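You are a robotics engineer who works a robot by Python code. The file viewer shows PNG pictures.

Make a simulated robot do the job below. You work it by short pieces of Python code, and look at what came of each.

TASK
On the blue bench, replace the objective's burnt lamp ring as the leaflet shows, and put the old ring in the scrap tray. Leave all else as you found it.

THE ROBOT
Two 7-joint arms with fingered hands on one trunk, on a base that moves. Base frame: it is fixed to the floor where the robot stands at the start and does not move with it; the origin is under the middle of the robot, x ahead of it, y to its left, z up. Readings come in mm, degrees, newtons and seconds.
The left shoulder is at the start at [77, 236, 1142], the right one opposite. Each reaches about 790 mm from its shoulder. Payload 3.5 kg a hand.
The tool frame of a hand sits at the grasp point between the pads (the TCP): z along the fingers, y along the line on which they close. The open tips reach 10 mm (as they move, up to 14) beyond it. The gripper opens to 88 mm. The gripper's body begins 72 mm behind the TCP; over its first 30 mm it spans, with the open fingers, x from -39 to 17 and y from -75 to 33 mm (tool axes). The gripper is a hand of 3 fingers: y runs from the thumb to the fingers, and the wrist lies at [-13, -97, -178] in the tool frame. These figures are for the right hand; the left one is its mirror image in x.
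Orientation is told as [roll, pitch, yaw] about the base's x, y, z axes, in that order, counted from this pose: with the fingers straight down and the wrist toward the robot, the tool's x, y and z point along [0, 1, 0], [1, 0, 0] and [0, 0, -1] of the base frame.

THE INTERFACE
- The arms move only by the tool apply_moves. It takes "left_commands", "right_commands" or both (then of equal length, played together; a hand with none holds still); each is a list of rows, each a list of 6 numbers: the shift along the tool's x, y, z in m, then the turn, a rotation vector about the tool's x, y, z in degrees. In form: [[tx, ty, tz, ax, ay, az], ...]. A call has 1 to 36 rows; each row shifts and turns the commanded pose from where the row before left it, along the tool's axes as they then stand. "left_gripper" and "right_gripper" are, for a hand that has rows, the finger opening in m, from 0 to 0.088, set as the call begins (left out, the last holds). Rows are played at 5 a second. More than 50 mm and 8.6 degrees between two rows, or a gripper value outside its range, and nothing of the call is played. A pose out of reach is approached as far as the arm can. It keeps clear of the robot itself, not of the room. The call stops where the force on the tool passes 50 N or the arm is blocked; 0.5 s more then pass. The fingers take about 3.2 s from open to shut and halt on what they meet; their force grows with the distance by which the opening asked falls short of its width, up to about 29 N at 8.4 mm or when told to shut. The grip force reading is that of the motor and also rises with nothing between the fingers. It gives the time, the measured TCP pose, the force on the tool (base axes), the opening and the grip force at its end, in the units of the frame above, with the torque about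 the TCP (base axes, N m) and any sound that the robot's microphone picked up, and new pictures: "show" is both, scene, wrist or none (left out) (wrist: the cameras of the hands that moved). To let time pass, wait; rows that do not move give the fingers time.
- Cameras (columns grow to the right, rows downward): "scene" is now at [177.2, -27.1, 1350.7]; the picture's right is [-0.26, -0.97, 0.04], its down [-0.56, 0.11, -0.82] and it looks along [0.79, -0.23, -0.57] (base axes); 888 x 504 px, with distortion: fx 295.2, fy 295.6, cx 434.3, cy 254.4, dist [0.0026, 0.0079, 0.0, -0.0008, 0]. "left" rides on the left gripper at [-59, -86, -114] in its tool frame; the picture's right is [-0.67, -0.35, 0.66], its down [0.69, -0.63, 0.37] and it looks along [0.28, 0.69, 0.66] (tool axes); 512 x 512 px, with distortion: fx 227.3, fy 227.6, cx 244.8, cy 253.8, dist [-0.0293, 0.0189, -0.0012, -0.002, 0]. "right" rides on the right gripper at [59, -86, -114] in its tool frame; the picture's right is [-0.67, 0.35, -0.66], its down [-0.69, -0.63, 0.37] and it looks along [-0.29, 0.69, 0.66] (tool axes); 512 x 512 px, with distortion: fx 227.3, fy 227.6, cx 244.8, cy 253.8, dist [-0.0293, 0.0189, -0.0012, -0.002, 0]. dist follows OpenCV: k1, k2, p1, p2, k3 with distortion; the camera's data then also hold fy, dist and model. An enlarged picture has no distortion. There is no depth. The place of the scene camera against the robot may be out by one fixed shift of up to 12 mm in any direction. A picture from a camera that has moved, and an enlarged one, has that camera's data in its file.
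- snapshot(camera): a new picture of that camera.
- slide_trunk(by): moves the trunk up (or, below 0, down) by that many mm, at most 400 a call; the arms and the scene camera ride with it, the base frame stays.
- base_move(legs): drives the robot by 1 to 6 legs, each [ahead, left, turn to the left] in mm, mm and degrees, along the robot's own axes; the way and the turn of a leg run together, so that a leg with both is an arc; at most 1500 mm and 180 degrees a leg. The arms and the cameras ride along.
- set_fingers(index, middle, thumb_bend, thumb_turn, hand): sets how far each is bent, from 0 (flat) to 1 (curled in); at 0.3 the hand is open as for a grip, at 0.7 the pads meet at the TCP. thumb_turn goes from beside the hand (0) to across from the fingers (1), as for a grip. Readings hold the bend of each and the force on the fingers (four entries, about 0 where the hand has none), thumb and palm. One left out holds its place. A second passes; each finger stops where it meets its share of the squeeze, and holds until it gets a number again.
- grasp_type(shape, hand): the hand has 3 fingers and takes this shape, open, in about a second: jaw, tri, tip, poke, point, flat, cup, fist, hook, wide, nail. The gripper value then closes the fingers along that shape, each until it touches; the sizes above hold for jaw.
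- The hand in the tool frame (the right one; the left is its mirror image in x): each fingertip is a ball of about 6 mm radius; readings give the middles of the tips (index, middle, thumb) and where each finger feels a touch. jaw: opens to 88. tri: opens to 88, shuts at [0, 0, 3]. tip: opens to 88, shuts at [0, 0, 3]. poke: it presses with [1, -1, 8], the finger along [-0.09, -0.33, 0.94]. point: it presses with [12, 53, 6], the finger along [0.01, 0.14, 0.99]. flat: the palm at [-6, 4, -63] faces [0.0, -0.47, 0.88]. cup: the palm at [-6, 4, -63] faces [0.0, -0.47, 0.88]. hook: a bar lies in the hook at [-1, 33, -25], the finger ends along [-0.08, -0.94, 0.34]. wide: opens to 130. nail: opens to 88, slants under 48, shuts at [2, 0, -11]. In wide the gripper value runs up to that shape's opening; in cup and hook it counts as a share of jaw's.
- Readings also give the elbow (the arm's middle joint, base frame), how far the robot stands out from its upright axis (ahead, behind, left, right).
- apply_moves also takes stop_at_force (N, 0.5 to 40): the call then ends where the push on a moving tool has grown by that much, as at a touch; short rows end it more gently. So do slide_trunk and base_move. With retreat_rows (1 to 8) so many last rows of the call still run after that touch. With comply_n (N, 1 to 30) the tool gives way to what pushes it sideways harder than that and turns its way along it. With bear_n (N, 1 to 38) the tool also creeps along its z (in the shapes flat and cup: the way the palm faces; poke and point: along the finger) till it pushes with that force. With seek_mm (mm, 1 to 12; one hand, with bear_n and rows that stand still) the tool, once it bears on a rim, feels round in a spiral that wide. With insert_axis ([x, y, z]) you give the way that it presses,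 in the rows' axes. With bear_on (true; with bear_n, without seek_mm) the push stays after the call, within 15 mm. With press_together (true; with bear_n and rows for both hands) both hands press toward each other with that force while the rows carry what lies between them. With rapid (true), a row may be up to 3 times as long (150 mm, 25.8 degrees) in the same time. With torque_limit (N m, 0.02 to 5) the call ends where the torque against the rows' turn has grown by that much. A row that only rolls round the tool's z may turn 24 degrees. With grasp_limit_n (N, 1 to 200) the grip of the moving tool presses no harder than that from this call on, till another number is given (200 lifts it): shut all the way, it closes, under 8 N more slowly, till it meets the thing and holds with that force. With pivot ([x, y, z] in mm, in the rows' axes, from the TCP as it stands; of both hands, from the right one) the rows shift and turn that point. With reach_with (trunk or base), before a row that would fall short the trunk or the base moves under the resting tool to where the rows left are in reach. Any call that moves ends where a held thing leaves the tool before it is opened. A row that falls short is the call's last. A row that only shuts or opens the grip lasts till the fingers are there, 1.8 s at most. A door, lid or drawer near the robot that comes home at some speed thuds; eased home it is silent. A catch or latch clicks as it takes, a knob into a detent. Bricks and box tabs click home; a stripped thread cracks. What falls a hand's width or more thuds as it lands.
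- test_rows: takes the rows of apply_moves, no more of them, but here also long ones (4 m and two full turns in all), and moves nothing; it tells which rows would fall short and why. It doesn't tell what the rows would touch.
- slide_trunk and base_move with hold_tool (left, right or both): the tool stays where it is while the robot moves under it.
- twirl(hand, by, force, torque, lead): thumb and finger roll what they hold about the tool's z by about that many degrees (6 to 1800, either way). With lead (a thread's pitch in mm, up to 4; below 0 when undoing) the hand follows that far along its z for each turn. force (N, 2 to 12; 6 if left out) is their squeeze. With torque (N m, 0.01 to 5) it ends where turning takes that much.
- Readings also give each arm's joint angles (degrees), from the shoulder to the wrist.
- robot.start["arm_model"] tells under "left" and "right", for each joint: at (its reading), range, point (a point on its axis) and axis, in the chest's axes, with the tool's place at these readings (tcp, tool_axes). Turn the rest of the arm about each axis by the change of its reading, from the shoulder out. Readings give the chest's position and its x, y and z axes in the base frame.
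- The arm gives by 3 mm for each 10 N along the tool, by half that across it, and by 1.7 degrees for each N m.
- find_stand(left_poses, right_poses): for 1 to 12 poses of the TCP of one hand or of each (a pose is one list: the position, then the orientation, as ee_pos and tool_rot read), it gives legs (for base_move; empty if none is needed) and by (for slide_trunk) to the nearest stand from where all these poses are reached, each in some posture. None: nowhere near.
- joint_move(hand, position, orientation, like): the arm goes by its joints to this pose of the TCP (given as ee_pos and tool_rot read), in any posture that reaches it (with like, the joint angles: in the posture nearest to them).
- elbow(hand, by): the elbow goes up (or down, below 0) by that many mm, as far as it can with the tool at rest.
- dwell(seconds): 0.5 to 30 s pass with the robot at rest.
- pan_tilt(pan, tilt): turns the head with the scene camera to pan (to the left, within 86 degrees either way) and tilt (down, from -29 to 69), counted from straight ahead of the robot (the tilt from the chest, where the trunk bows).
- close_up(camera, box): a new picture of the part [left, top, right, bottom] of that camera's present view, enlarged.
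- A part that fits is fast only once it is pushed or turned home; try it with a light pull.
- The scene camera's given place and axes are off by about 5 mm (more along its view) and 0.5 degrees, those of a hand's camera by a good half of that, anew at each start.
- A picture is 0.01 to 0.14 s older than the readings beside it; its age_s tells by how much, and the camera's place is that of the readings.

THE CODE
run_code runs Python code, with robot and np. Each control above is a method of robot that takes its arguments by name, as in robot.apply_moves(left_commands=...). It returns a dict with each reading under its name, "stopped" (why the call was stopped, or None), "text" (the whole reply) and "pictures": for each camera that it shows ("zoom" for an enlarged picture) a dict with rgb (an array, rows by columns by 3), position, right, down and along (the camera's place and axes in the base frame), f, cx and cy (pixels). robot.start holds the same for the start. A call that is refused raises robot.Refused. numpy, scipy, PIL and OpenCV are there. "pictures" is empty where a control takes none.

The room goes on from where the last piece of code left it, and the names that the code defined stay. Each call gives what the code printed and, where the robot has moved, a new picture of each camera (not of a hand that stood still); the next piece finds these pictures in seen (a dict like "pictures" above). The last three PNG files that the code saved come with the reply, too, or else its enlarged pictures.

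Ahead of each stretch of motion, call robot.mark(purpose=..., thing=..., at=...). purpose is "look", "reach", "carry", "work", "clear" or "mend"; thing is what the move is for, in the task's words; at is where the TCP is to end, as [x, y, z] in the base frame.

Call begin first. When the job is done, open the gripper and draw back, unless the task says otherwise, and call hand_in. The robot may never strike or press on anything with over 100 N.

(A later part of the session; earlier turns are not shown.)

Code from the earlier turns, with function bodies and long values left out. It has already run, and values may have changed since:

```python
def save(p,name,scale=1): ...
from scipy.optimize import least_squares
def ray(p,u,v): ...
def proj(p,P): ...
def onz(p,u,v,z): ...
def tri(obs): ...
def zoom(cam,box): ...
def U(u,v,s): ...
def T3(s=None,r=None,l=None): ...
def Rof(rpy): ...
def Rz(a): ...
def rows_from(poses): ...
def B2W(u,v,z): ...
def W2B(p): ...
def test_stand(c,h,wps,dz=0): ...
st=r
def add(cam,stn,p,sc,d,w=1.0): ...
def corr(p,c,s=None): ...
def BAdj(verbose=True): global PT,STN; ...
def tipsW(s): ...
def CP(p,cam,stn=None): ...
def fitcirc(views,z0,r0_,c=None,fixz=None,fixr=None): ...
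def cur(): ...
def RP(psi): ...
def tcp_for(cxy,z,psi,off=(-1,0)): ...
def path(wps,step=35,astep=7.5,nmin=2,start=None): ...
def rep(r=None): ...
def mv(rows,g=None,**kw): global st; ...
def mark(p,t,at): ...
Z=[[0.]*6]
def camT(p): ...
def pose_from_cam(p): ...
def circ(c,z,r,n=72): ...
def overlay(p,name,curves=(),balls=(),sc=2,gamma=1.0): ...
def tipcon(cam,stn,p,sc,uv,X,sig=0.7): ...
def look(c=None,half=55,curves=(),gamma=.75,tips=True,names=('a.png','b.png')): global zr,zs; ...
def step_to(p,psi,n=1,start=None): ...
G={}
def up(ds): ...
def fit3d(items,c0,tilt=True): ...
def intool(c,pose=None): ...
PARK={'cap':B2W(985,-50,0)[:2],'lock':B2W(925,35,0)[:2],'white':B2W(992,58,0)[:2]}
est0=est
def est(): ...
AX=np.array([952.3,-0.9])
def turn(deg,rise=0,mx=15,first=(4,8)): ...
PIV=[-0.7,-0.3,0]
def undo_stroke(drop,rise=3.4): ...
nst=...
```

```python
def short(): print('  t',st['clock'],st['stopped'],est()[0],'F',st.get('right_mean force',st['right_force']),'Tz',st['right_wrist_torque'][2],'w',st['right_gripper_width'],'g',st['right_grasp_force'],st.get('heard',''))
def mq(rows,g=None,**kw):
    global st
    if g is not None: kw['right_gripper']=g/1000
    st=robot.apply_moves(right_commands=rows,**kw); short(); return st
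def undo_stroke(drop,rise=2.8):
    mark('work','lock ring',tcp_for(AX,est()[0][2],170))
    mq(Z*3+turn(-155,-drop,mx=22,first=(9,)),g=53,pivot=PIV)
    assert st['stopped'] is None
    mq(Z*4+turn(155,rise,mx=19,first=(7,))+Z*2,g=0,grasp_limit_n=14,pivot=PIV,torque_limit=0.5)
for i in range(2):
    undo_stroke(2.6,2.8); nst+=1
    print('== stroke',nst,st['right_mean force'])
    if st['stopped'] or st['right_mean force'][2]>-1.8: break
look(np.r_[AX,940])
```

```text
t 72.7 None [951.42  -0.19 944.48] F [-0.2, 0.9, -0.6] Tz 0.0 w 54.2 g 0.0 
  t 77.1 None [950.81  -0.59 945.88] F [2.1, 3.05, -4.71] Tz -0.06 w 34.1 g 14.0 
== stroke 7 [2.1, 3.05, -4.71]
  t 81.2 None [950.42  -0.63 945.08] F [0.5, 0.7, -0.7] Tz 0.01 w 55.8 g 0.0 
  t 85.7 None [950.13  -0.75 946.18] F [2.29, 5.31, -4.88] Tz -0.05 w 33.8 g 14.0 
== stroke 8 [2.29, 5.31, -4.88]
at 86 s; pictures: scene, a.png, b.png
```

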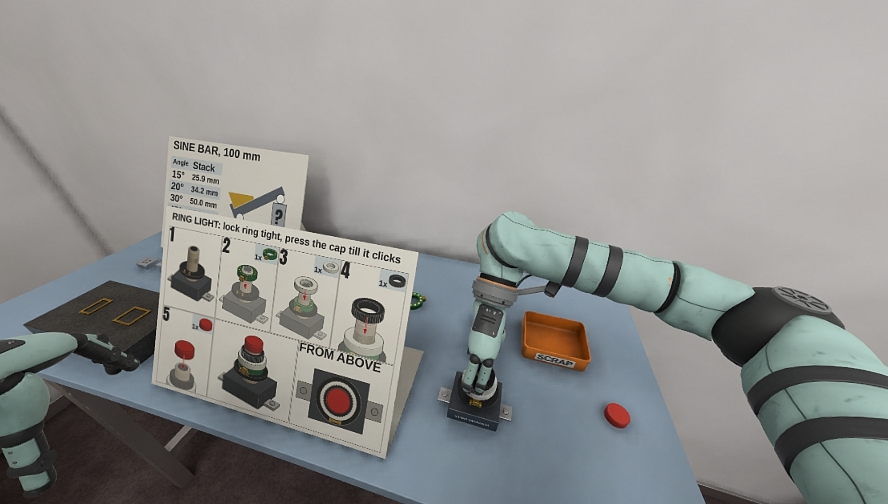

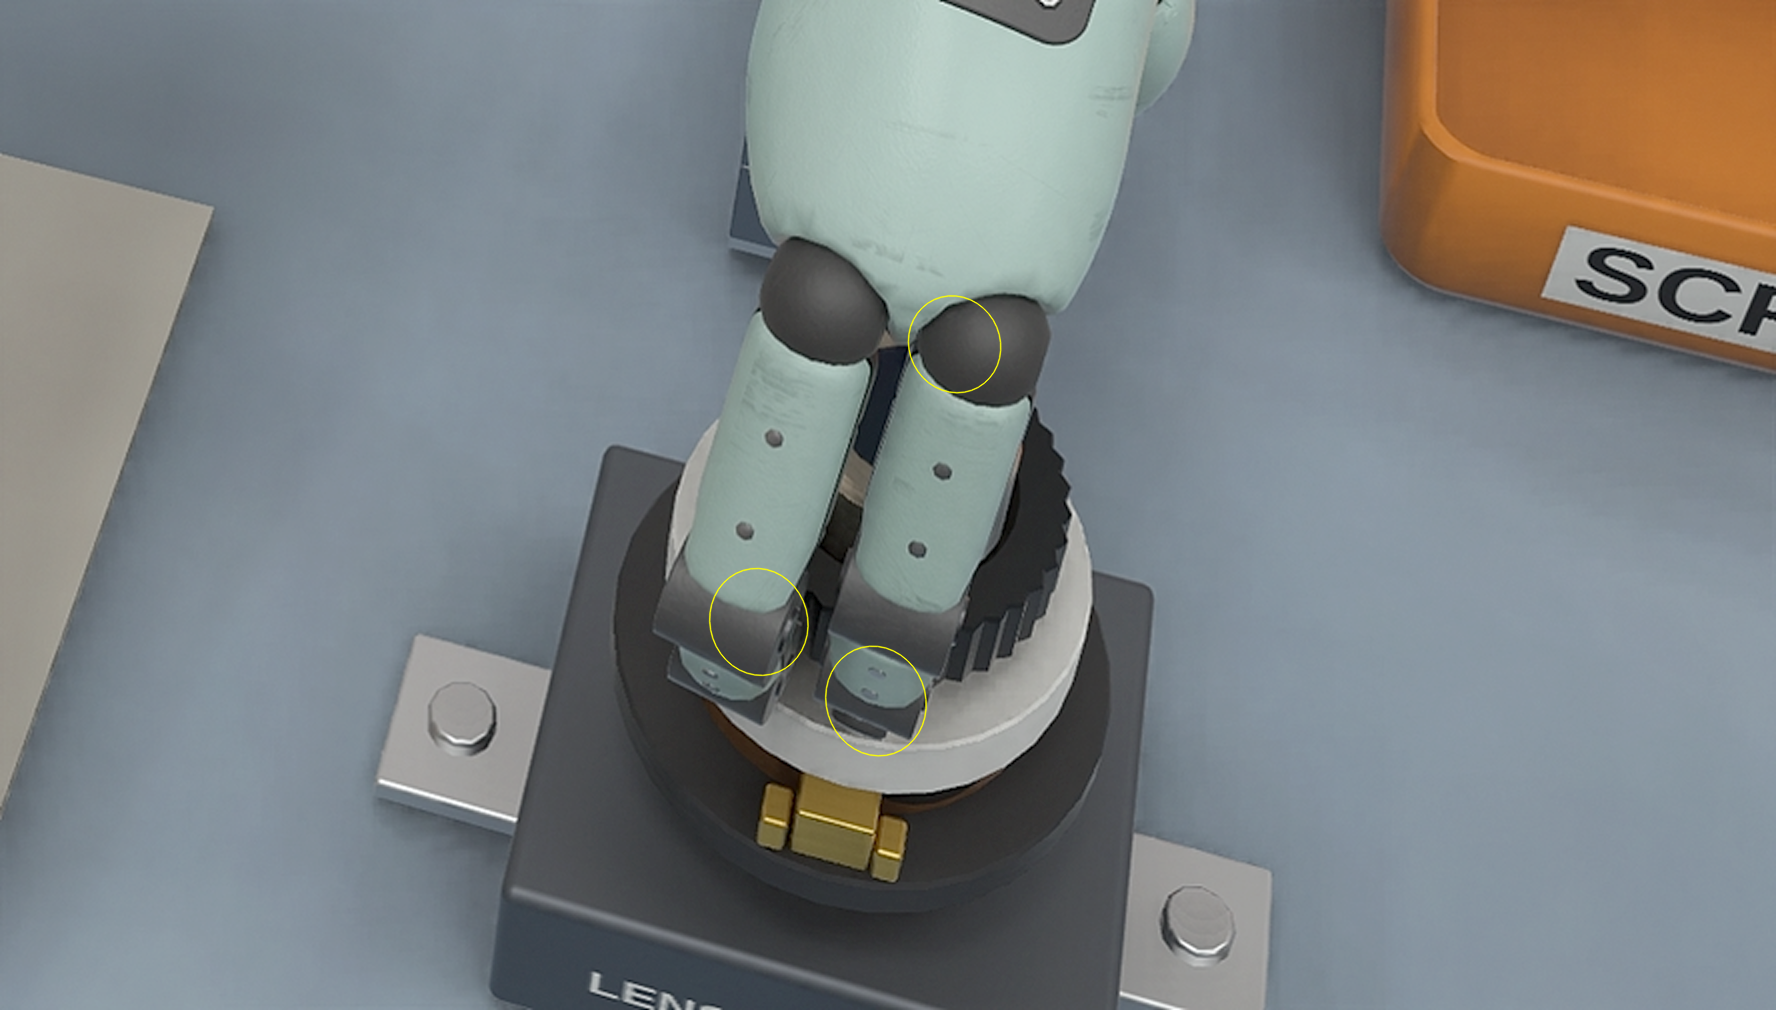

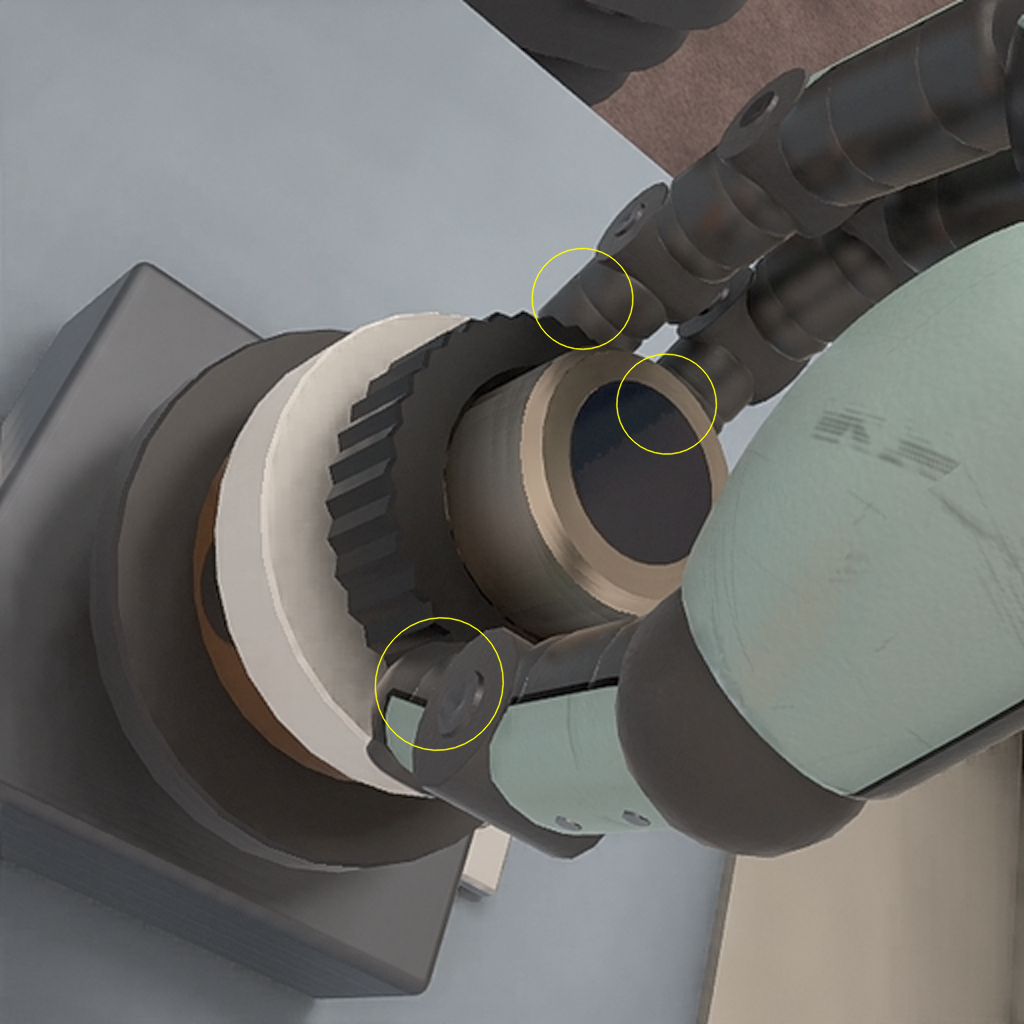

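```python
def undo_stroke(drop,rise=2.8,piv=None):
    mark('work','lock ring',tcp_for(AX,est()[0][2],170))
    mq(Z+turn(-155,-drop,mx=23.5,first=(10,)),g=52,**({'pivot':piv} if piv else {}))
    assert st['stopped'] is None
    mq(Z+turn(155,rise,mx=20,first=(7,))+Z*2,g=0,grasp_limit_n=14,torque_limit=0.5)
for i in range(3):
    undo_stroke(2.45,2.8,PIV if i==0 else None); nst+=1
    print('== stroke',nst,st['right_mean force'])
    if st['stopped'] or st['right_mean force'][2]>-1.8: break
look(np.r_[AX,940])
```

```text
t 90.0 None [950.24  -0.93 945.47] F [0.3, -0.6, 0.6] Tz 0.02 w 52.0 g 0.0 
  t 93.4 None [951.88   0.03 946.55] F [1.48, 0.64, -6.96] Tz -0.02 w 34.8 g 14.7 
== stroke 9 [1.48, 0.64, -6.96]
  t 97.3 None [951.2    0.4  945.08] F [0.6, -0.3, 0.4] Tz 0.01 w 52.2 g 0.1 
  t 100.8 None [951.38  -0.03 948.52] F [-0.01, -0.08, -0.47] Tz -0.01 w 34.6 g 14.1 
== stroke 10 [-0.01, -0.08, -0.47]
at 101 s; pictures: scene, a.png, b.png
```

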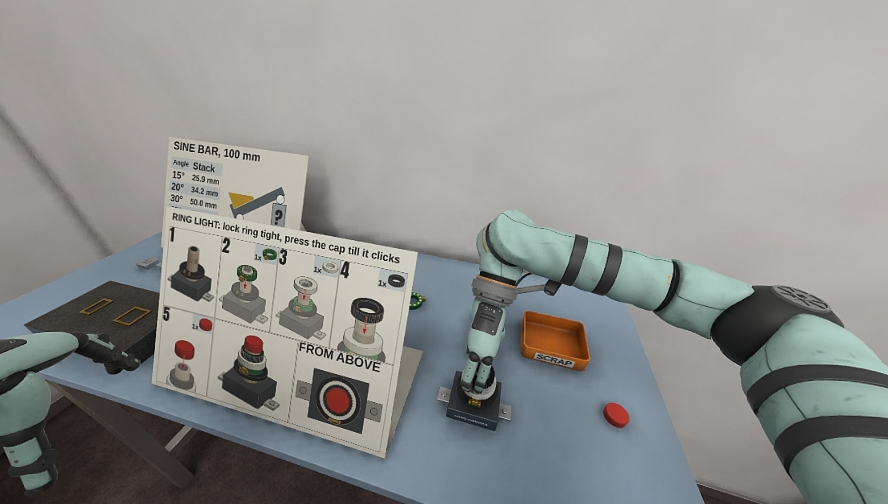

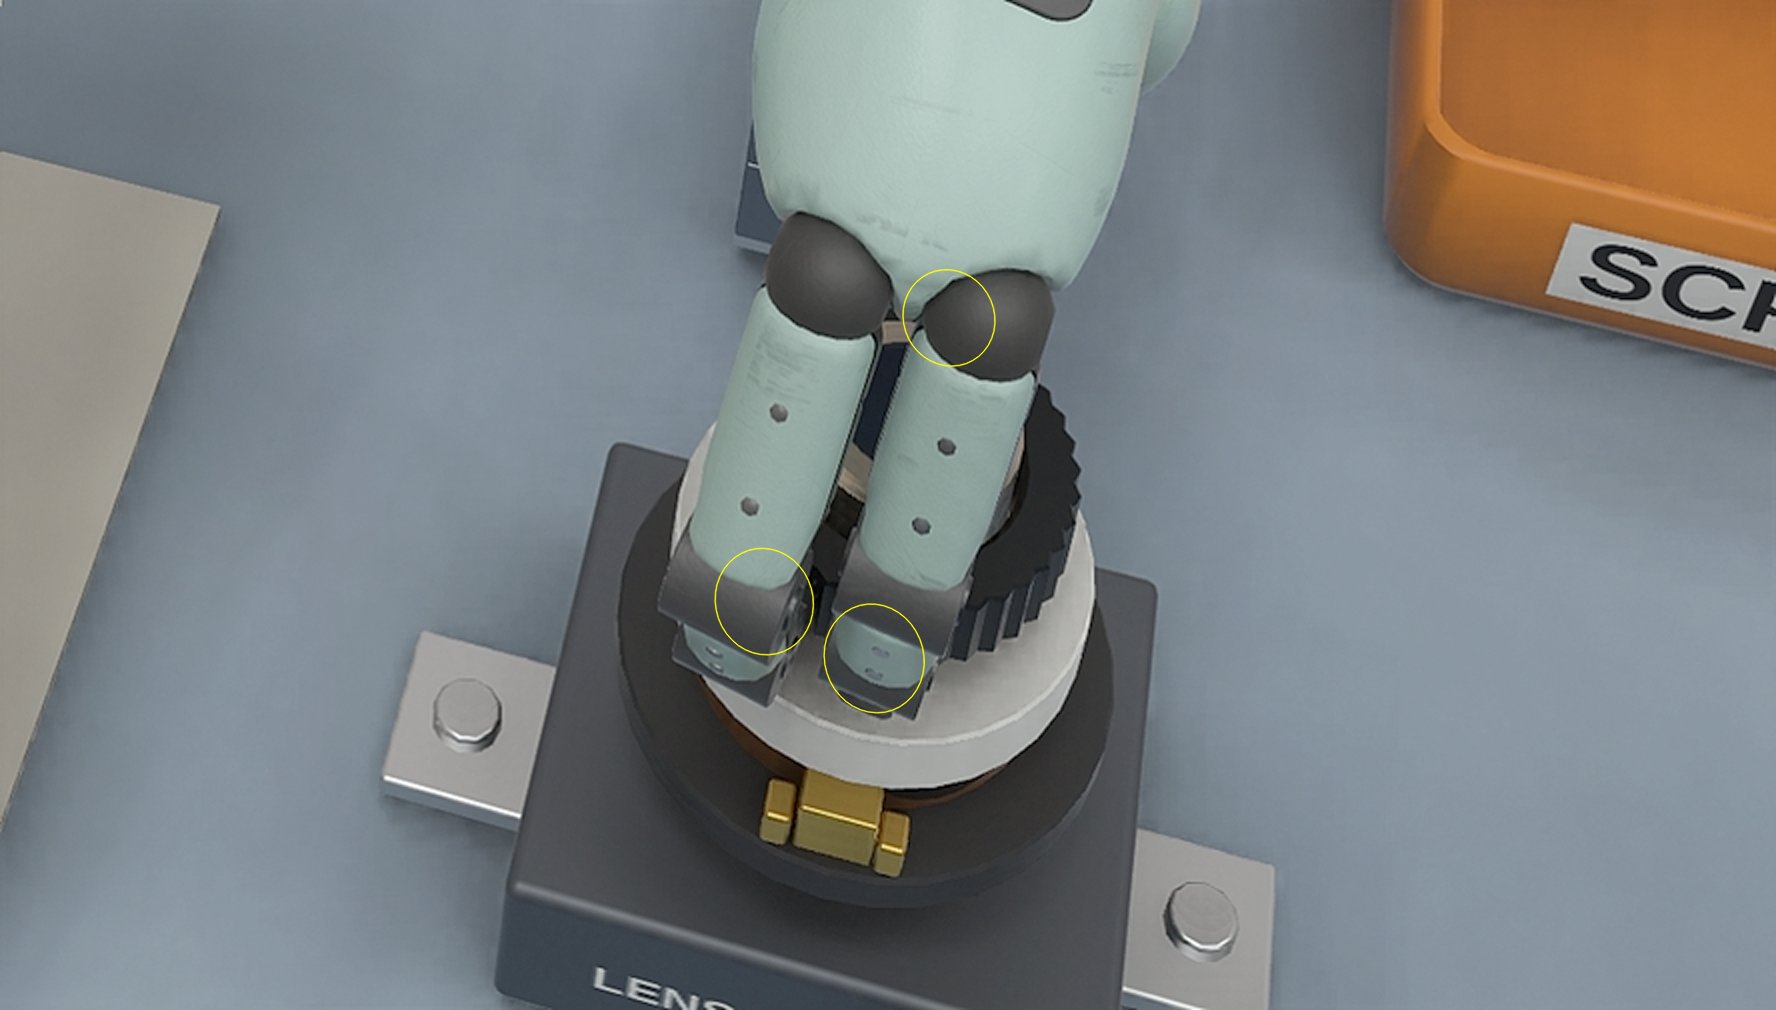

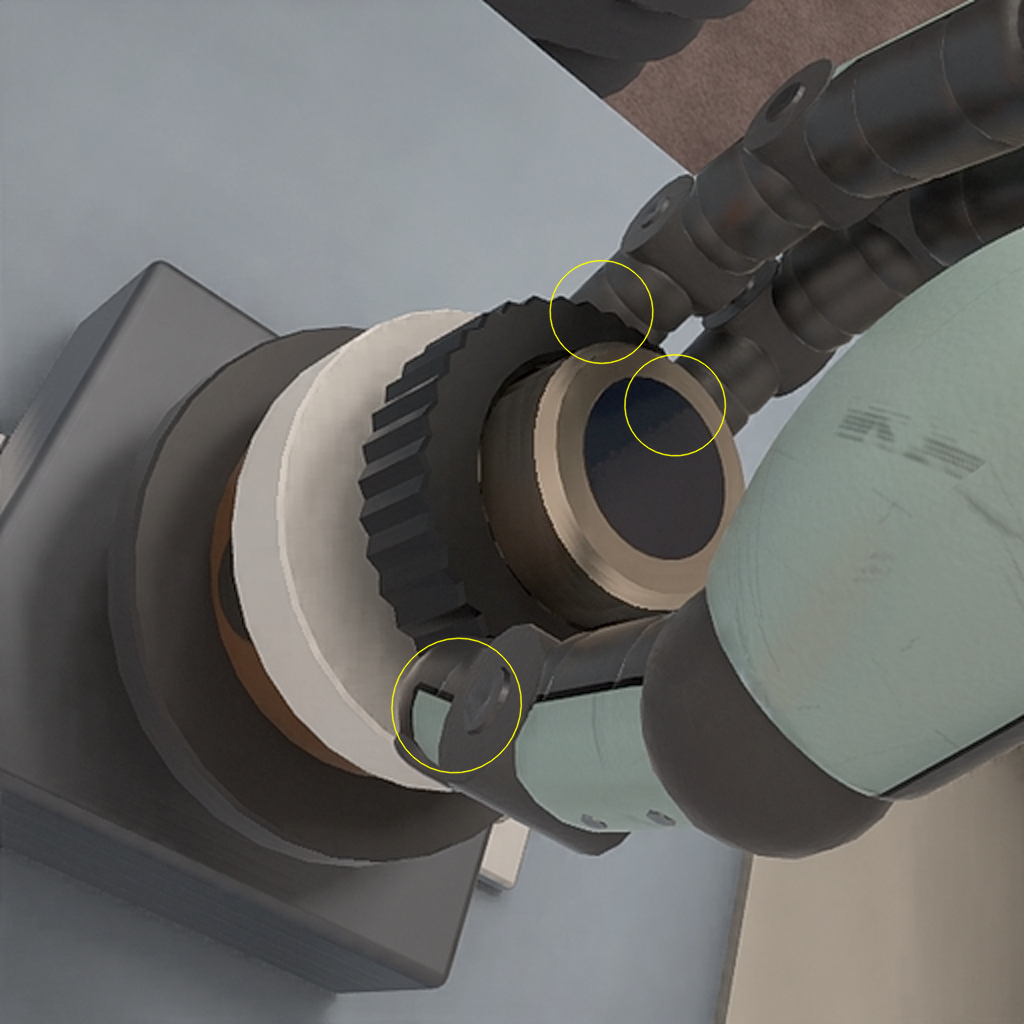

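```python
G['lockfree']=dict(st=st,pose=est(),zs=zs,zr=zr)
PARK['lock']=B2W(922,45,0)[:2]
g=tcp_for(PARK['lock'],878,105)
mark('carry','lock ring',g-[0,0,7])
mv(up([3,5,5,5,5,5,5]),stop_at_force=6)
if st['stopped'] is None and st['right_grasp_force']>8:
    p0,e0=est(); G['lockup']=dict(st=st,pose=est())
    mid=p0+(g-p0)*0.42; mid[2]=982
    m2=g+(p0-g)*0.05; m2[2]=905
    mv(path([(mid,142),(m2,110),(g,105)],step=40,start=(p0,e0))); print(est(),g)
    if st['stopped'] is None and st['right_grasp_force']>3:
        mv(up([-2,-2]+[-1.5]*6),stop_at_force=2.5); print(est())
look()
```

```text
t 102.6 stopped: None
 pos [950.6, -0.9, 981.1] rot [0.2, -0.1, 158.4] F [0.3, -0.6, 0.0] T [-0.07, 0.0, -0.01]
 w 34.4 g 14.3 ff [8.7, 4.9, 0.0, 0.1, 13.1, 0.0] tips [[4.7, 24.4, 2.9], [-9.9, 22.9, 3.7], [-0.3, -25.3, 2.2]]
 q [78.2, 64.0, -58.8, 98.6, 163.9, -113.7, -48.7] elbowB [ 954.  -91. 1138.] chest [508.8, 41.6, 1136.5]
   right_touch : [[3.7, 21.0, 2.6], [-8.7, 19.6, 4.0], [0.5, -22.3, 2.2]]
   right joints allow a turn about the tool's z of : [180.0, 0.0]
t 105.7 stopped: None
 pos [912.6, -139.5, 878.0] rot [0.1, -0.4, 93.8] F [0.2, -0.5, -0.3] T [-0.03, -0.02, -0.03]
 w 34.4 g 14.1 ff [8.4, 5.0, 0.0, 0.0, 13.0, 0.0] tips [[4.7, 24.4, 2.9], [-9.9, 22.9, 3.7], [-1.1, -26.7, 1.6]]
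 q [37.4, 104.4, -53.3, 126.7, 136.0, -41.8, -52.6] elbowB [ 842. -268. 1199.] chest [508.6, 42.0, 1136.0]
   right_touch : [[4.0, 19.9, 3.3], [-9.5, 19.5, 2.5], [0.4, -22.1, 1.5]]
   right joints allow a turn about the tool's z of : [20.0, -210.0]
(array([ 912.74, -139.41,  878.2 ]), array([ 0.1, -0.4, 93.8])) [ 911.46 -139.78  878.  ]
t 107.7 stopped: stopped in row 7 (right hand): the force on the tool changed by as much as was asked; the commanded pose now lies on the row's line, as far along as the tool got
 pos [913.9, -138.2, 869.9] rot [0.1, -0.4, 93.8] F [-0.2, 0.7, -0.2] T [0.0, -0.02, 0.03]
 w 34.3 g 13.8 ff [8.5, 5.0, 0.0, 0.1, 13.0, 0.1] tips [[4.7, 24.4, 2.9], [-9.5, 22.4, 3.0], [1.3, -26.1, 2.7]]
 q [36.9, 103.2, -53.6, 126.2, 134.3, -41.3, -52.2] elbowB [ 844. -266. 1190.] chest [508.7, 41.9, 1135.9]
   right_touch : [[4.2, 20.6, 3.4], [-9.4, 18.5, 3.3], [1.2, -22.9, 1.6]]
   right joints allow a turn about the tool's z of : [20.0, -210.0]
   stopped in row 7 (right hand) : the force on the tool changed by as much as was asked; the commanded pose now lies on the row's line, as far along as the tool got
(array([ 913.74, -137.97,  870.38]), array([ 0.15, -0.37, 93.86]))
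at 108 s; pictures: scene, right, a.png, b.png
```

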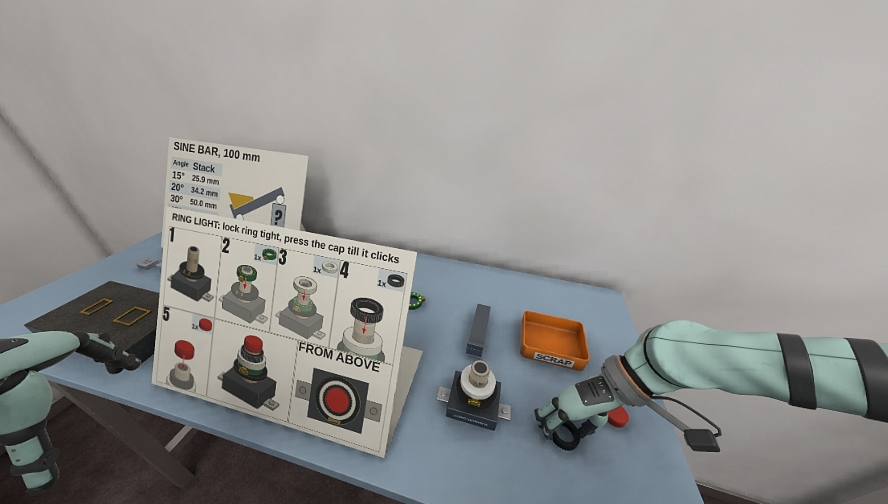

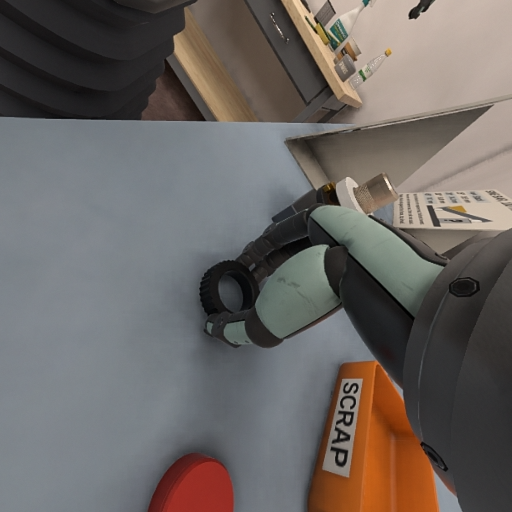

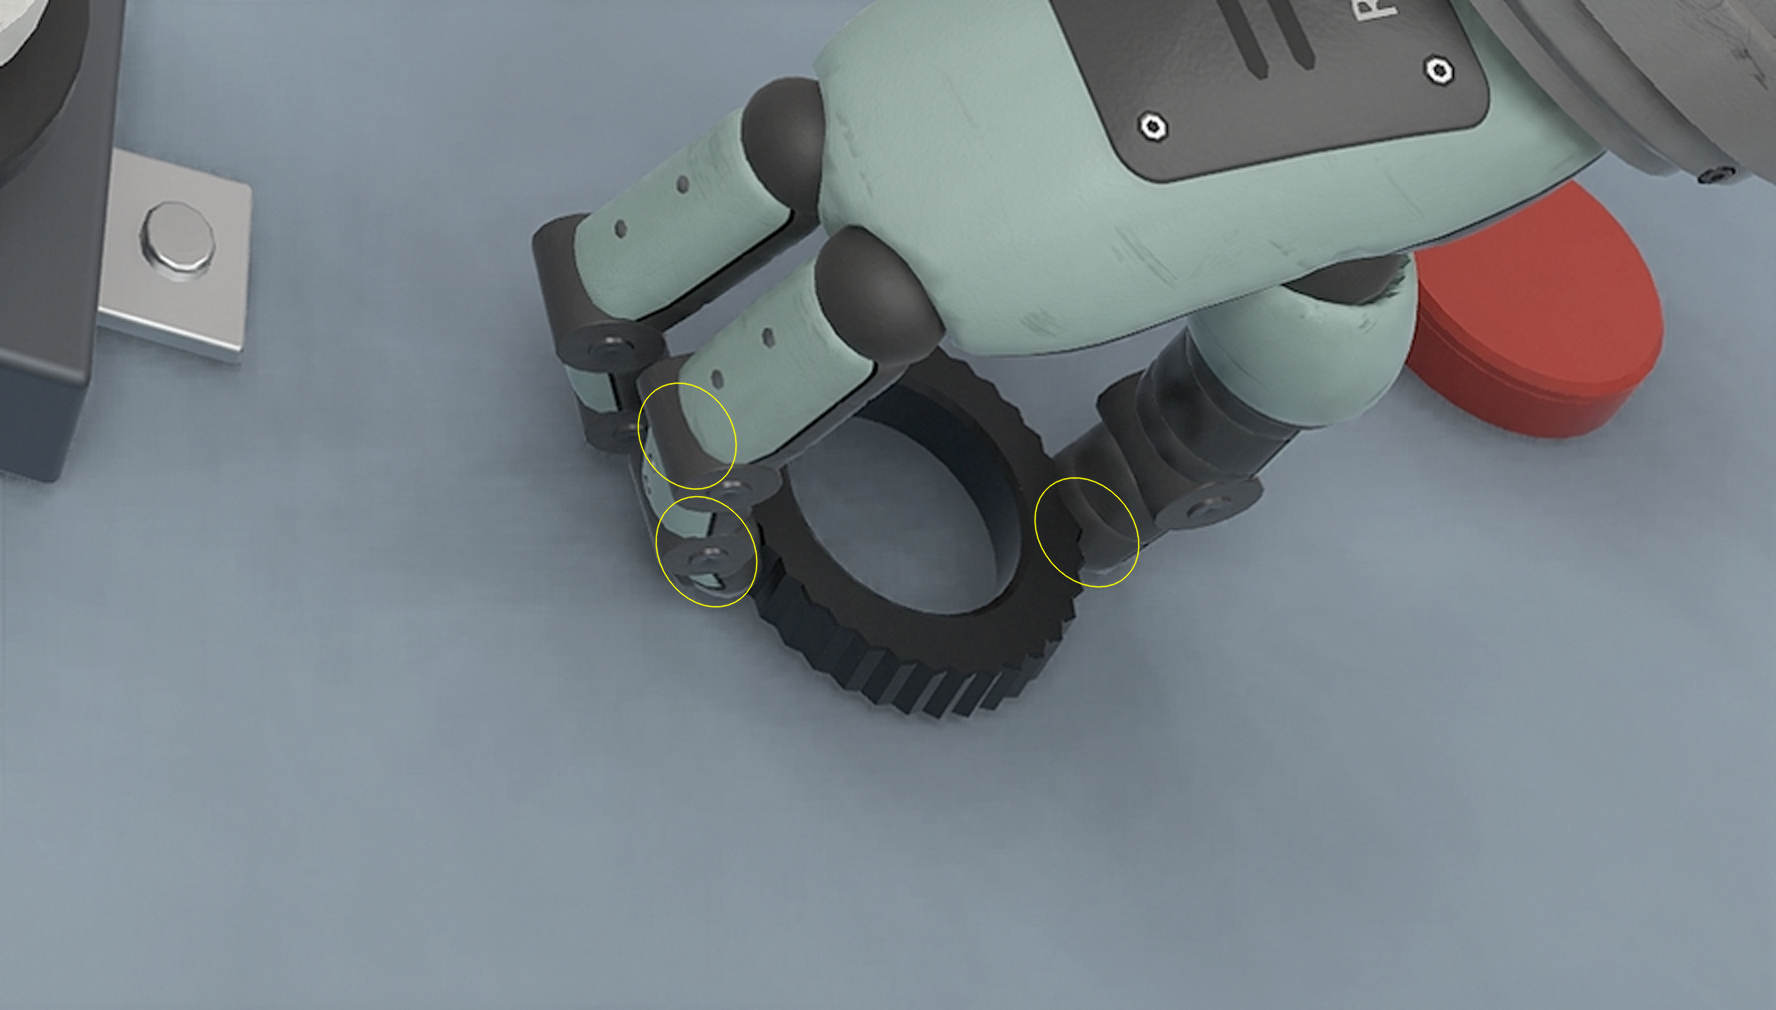

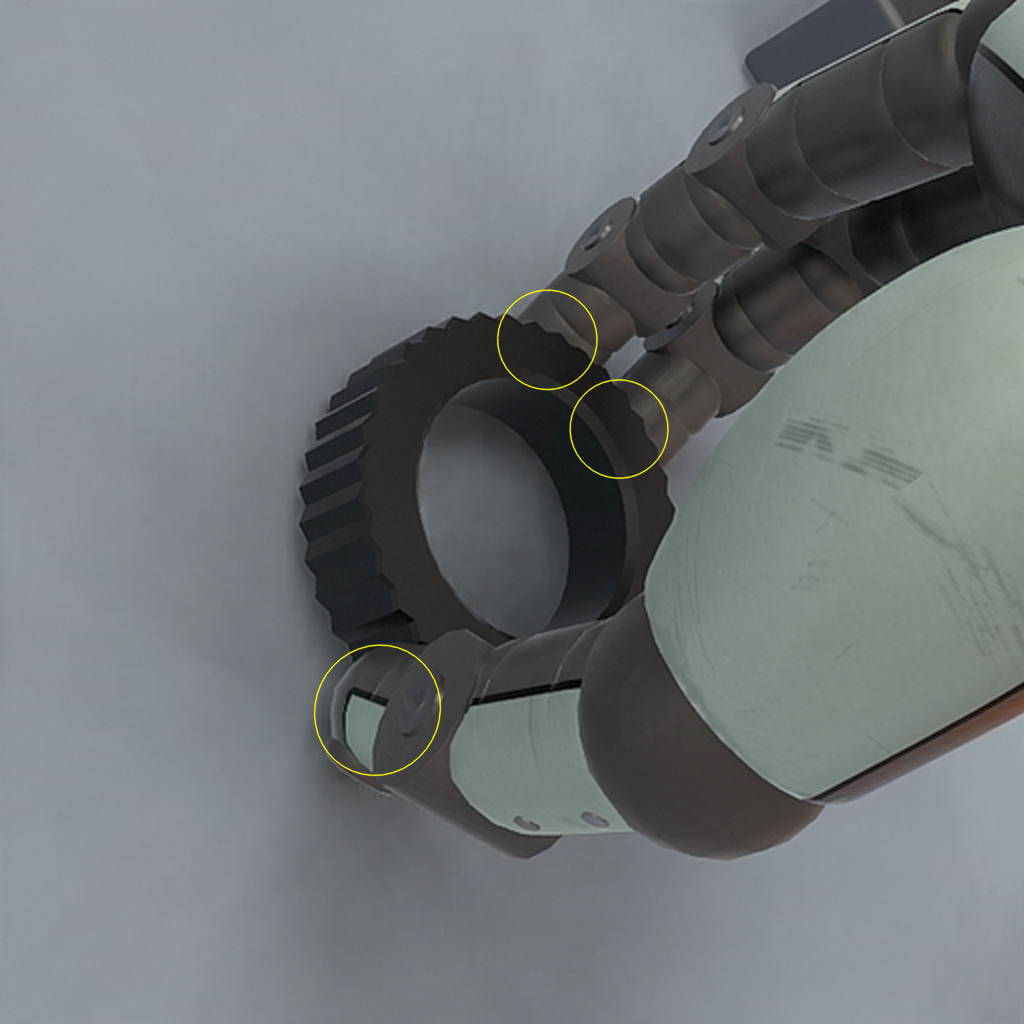

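```python
G['lock_down']=dict(st=st,pose=est(),zs=zs,zr=zr)
AX=np.array([951.8,-0.6])
p0,e0=est()
mark('clear','lock ring',p0+[0,0,50])
mq(Z,g=68)
p0,e0=est(); g=tcp_for(AX,930.0,90)
mark('reach','white diffuser ring',g)
m1=p0+[0,0,50]; m2=p0+(g-p0)*0.5; m2[2]=980
mv(path([(m1,104),(m2,96),(np.r_[g[:2],978],90),(np.r_[g[:2],950],90)],step=36,start=(p0,e0))); print(est(),g)
look(np.r_[AX,940])
```

```text
t 109.2 None [ 913.7  -137.88  869.92] F [-0.1, 0.0, 0.62] Tz 0.0 w 70.1 g 0.2 
t 111.4 stopped: None
 pos [951.0, -2.3, 949.3] rot [-0.2, 0.2, 78.2] F [-0.2, 0.6, 0.6] T [0.0, 0.01, -0.03]
 w 69.1 g 0.1 ff [0.0, 0.0, 0.0, 0.2, 0.0, 0.1] tips [[4.7, 39.4, 2.7], [-9.0, 39.9, 2.9], [0.5, -40.9, 2.9]]
 q [59.2, 81.5, -48.6, 128.1, 104.3, -60.8, 17.2] elbowB [ 911. -195. 1134.] chest [508.8, 42.5, 1136.0]
   right joints allow a turn about the tool's z of : [90.0, -90.0]
(array([950.59,  -1.67, 949.48]), array([-0.22,  0.18, 78.26])) [950.82  -0.4  930.  ]
at 111 s; pictures: scene, right, a.png, b.png
```

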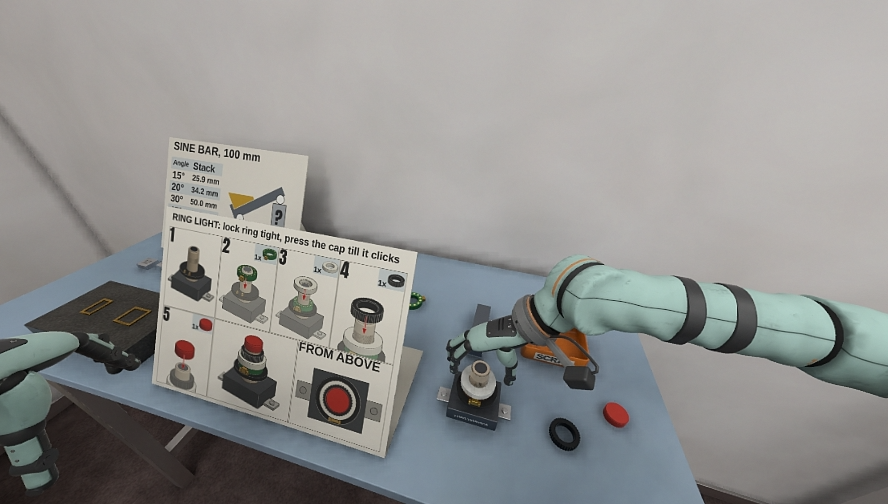

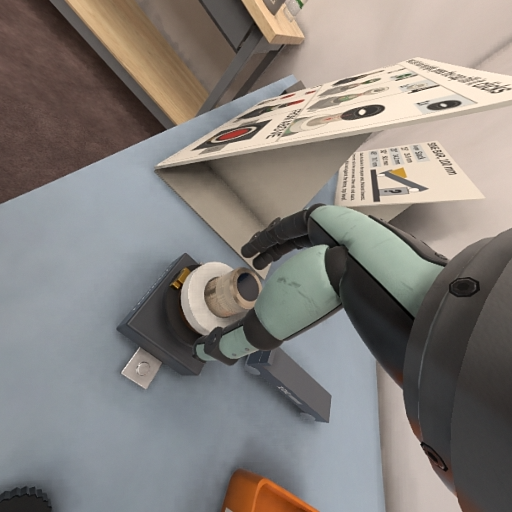

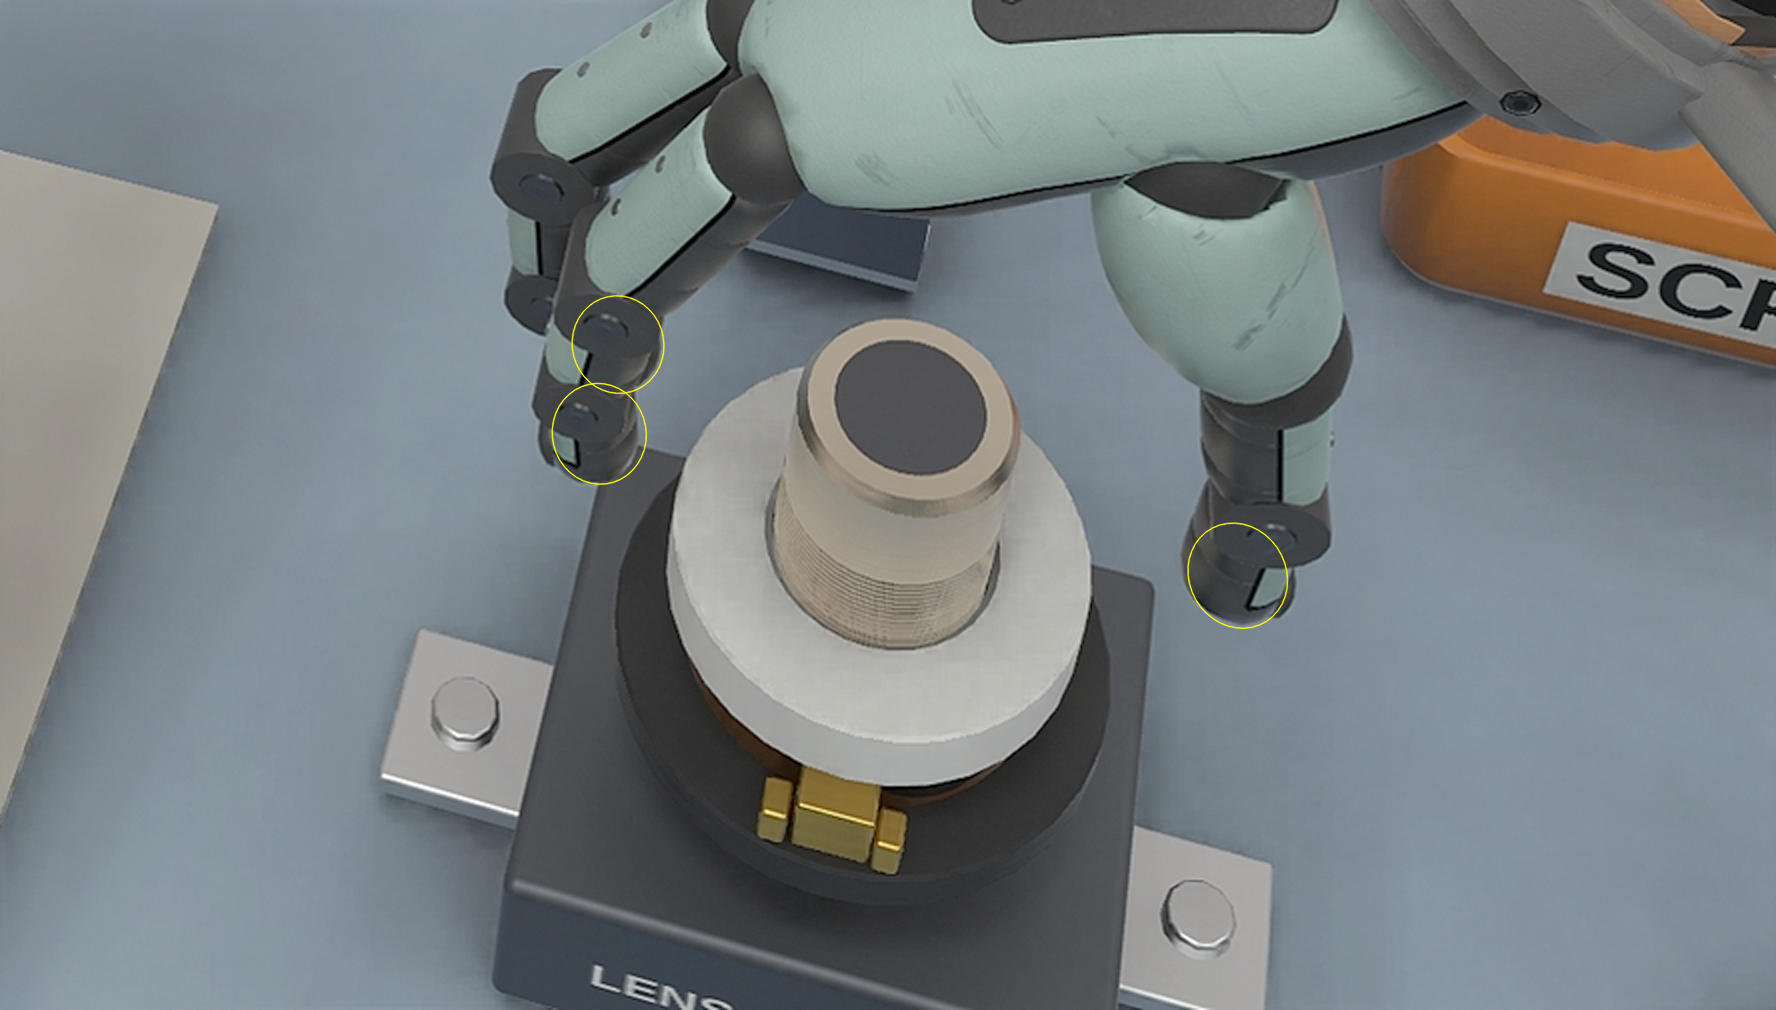

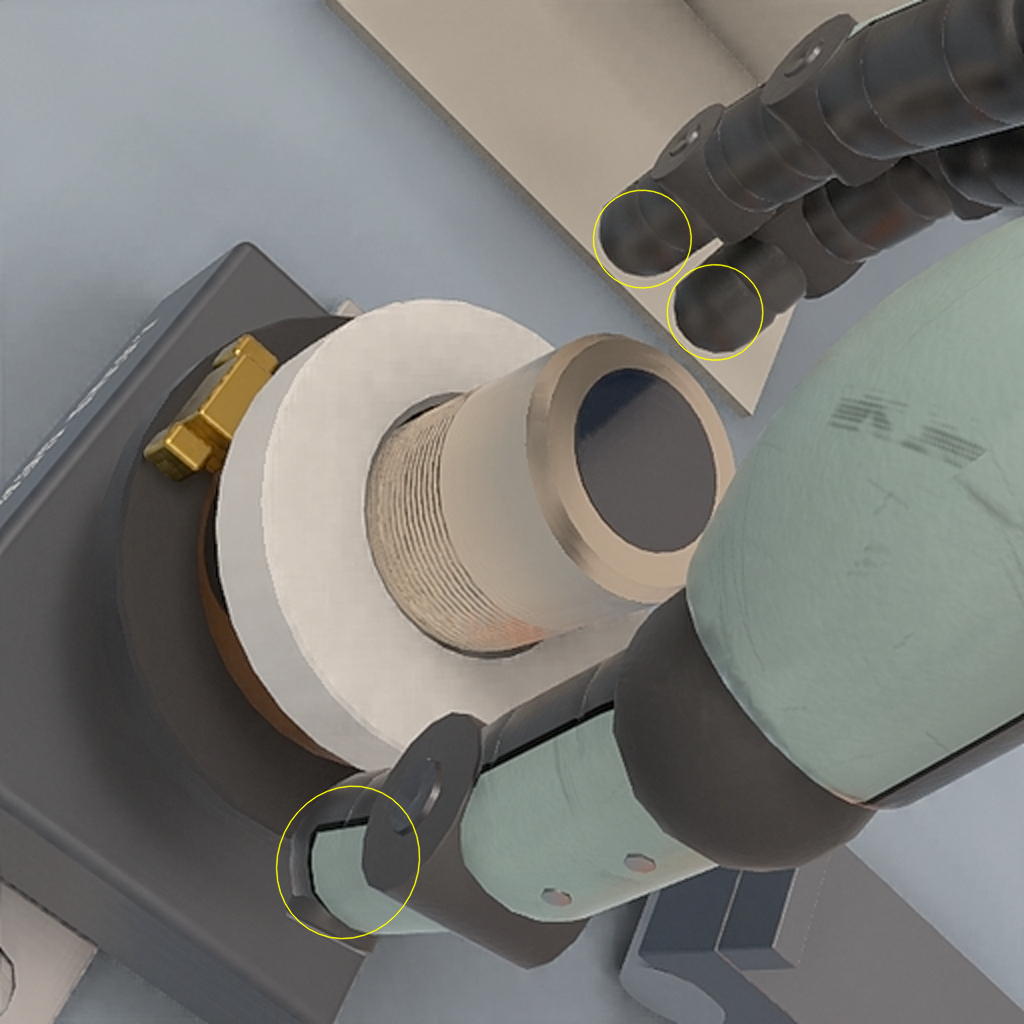

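```python
from scipy.ndimage import map_coordinates, gaussian_filter
def circ3(c,n,r,a):
    n=np.array(n,float); e1=np.array([1,0,0.])-n*n[0]; e1/=np.linalg.norm(e1); e2=np.cross(n,e1)
    return np.array(c)+r*(np.outer(np.cos(a),e1)+np.outer(np.sin(a),e2))
def edges(p,c,r,n=(0,0,1),k=10,test=None,N=90):
    a=np.linspace(0,2*np.pi,N,endpoint=False)
    q=proj(p,circ3(c,n,r,a)); t=np.roll(q,-1,0)-np.roll(q,1,0); nn=np.c_[t[:,1],-t[:,0]]; nn/=np.linalg.norm(nn,axis=1)[:,None]
    if ((q-q.mean(0))*nn).sum()<0: nn=-nn
    im=gaussian_filter(np.asarray(p['rgb'],float),(0.7,0.7,0)); s=np.arange(-k-3,k+3.01,.25); out=[]
    for qi,ni in zip(q,nn):
        P=qi+np.outer(s,ni); v=np.stack([map_coordinates(im[...,j],P.T[::-1],order=1,mode='nearest') for j in range(3)],1)
        gr=np.linalg.norm(np.gradient(v,axis=0),axis=1); idx=np.arange(12,len(s)-12)
        ok=np.array([test(v[i-10],v[i+10]) if test else True for i in idx])
        if not ok.any(): continue
        i=idx[ok][np.argmax(gr[idx[ok]])]; out.append(tuple(P[i]))
    return out
def fitr(items,c0,tilt=False,fixz=None,freer=False):
    rays=[(np.array(p['position']),np.array([ray(p,u,v)[1] for u,v in pts]),r,dz) for p,pts,r,dz in items if len(pts)]
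    def un(x):
        n=np.r_[x[3:5] if tilt else (0,0),1]; return np.r_[x[:2],x[2] if fixz is None else fixz],n/np.linalg.norm(n),(x[5] if freer else 0)
    def f(x):
        c,n,dr=un(x); res=[]
        for o,D,r,dz in rays:
            cc=c+n*dz; X=o+D*(((cc-o)@n)/(D@n))[:,None]; res.append(np.linalg.norm(X-cc,axis=1)-r-dr)
        return np.concatenate(res)
    s=least_squares(f,np.r_[c0,0,0,0],loss='soft_l1',f_scale=.3); s=least_squares(f,s.x,loss='cauchy',f_scale=.15); c,n,dr=un(s.x)
    return c,n,round(float(dr),2),round(float(np.median(np.abs(s.fun))),2),len(s.fun)
ZT=960.4
def lens(p):
    pts=edges(p,np.r_[AX,ZT],9.4,k=18,test=lambda i,o: o[0]-i[0]>45 and i[0]<100 and o[0]>o[2]+10)
    return fitr([(p,pts,9.4,0)],np.r_[AX,ZT],fixz=ZT,freer=True)
print(lens(zr),lens(zs),est0())
c=lens(zr)[0]
p0,e0=est0(); d=c[:2]-AX
g=tcp_for(AX+d*0.6,930.0,90); p0[2]=est()[0][2]
mv(path([(g,90)],step=14,start=(p0,e0))); print(est(),g)
mv(Z,g=0,grasp_limit_n=10); print(est())
look(np.r_[AX,935])
```

```text
(array([952.94,   0.2 , 960.4 ]), array([0., 0., 1.]), 0.14, 0.06, 87) (array([952.45,  -0.56, 960.4 ]), array([0., 0., 1.]), 0.14, 0.05, 90) (array([950.18,  -1.04, 949.66]), array([-0.25,  0.15, 78.31]))
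t 112.3 stopped: None
 pos [952.2, 0.1, 929.4] rot [-0.2, 0.3, 78.2] F [-0.2, 0.2, 0.5] T [0.01, 0.02, 0.0]
 w 69.1 g 0.1 ff [0.1, 0.1, 0.0, 0.0, 0.1, 0.0] tips [[4.7, 39.4, 2.7], [-9.0, 39.9, 2.9], [0.5, -40.9, 2.9]]
 q [57.1, 79.6, -49.8, 127.0, 100.7, -59.4, 16.6] elbowB [ 916. -192. 1125.] chest [508.9, 42.5, 1135.9]
   right joints allow a turn about the tool's z of : [90.0, -100.0]
(array([952.22,  -0.16, 929.34]), array([-0.2 ,  0.24, 78.2 ])) [951.51   0.08 930.  ]
t 114.0 stopped: None
 pos [952.3, 0.2, 929.6] rot [-0.2, 0.3, 78.2] F [-0.1, 0.7, 0.1] T [0.0, 0.0, 0.04]
 w 46.9 g 10.3 ff [5.8, 2.7, 0.1, 0.0, 8.1, 0.1] tips [[4.6, 28.6, 3.6], [-9.6, 26.3, 3.4], [-0.4, -32.3, 2.9]]
 q [57.1, 79.6, -49.8, 127.1, 100.6, -59.4, 16.7] elbowB [ 916. -192. 1125.] chest [508.9, 42.5, 1135.9]
   left_mean force : [0.01, -0.14, -0.08]
   right_mean force : [0.12, 0.18, 0.19]
   right_touch : [[4.0, 25.3, 3.3], [-8.3, 22.6, 3.0], [0.9, -28.1, 3.0]]
   right joints allow a turn about the tool's z of : [90.0, -100.0]
(array([952.31,  -0.09, 929.58]), array([-0.22,  0.23, 78.2 ]))
at 114 s; pictures: scene, right, a.png, b.png
```

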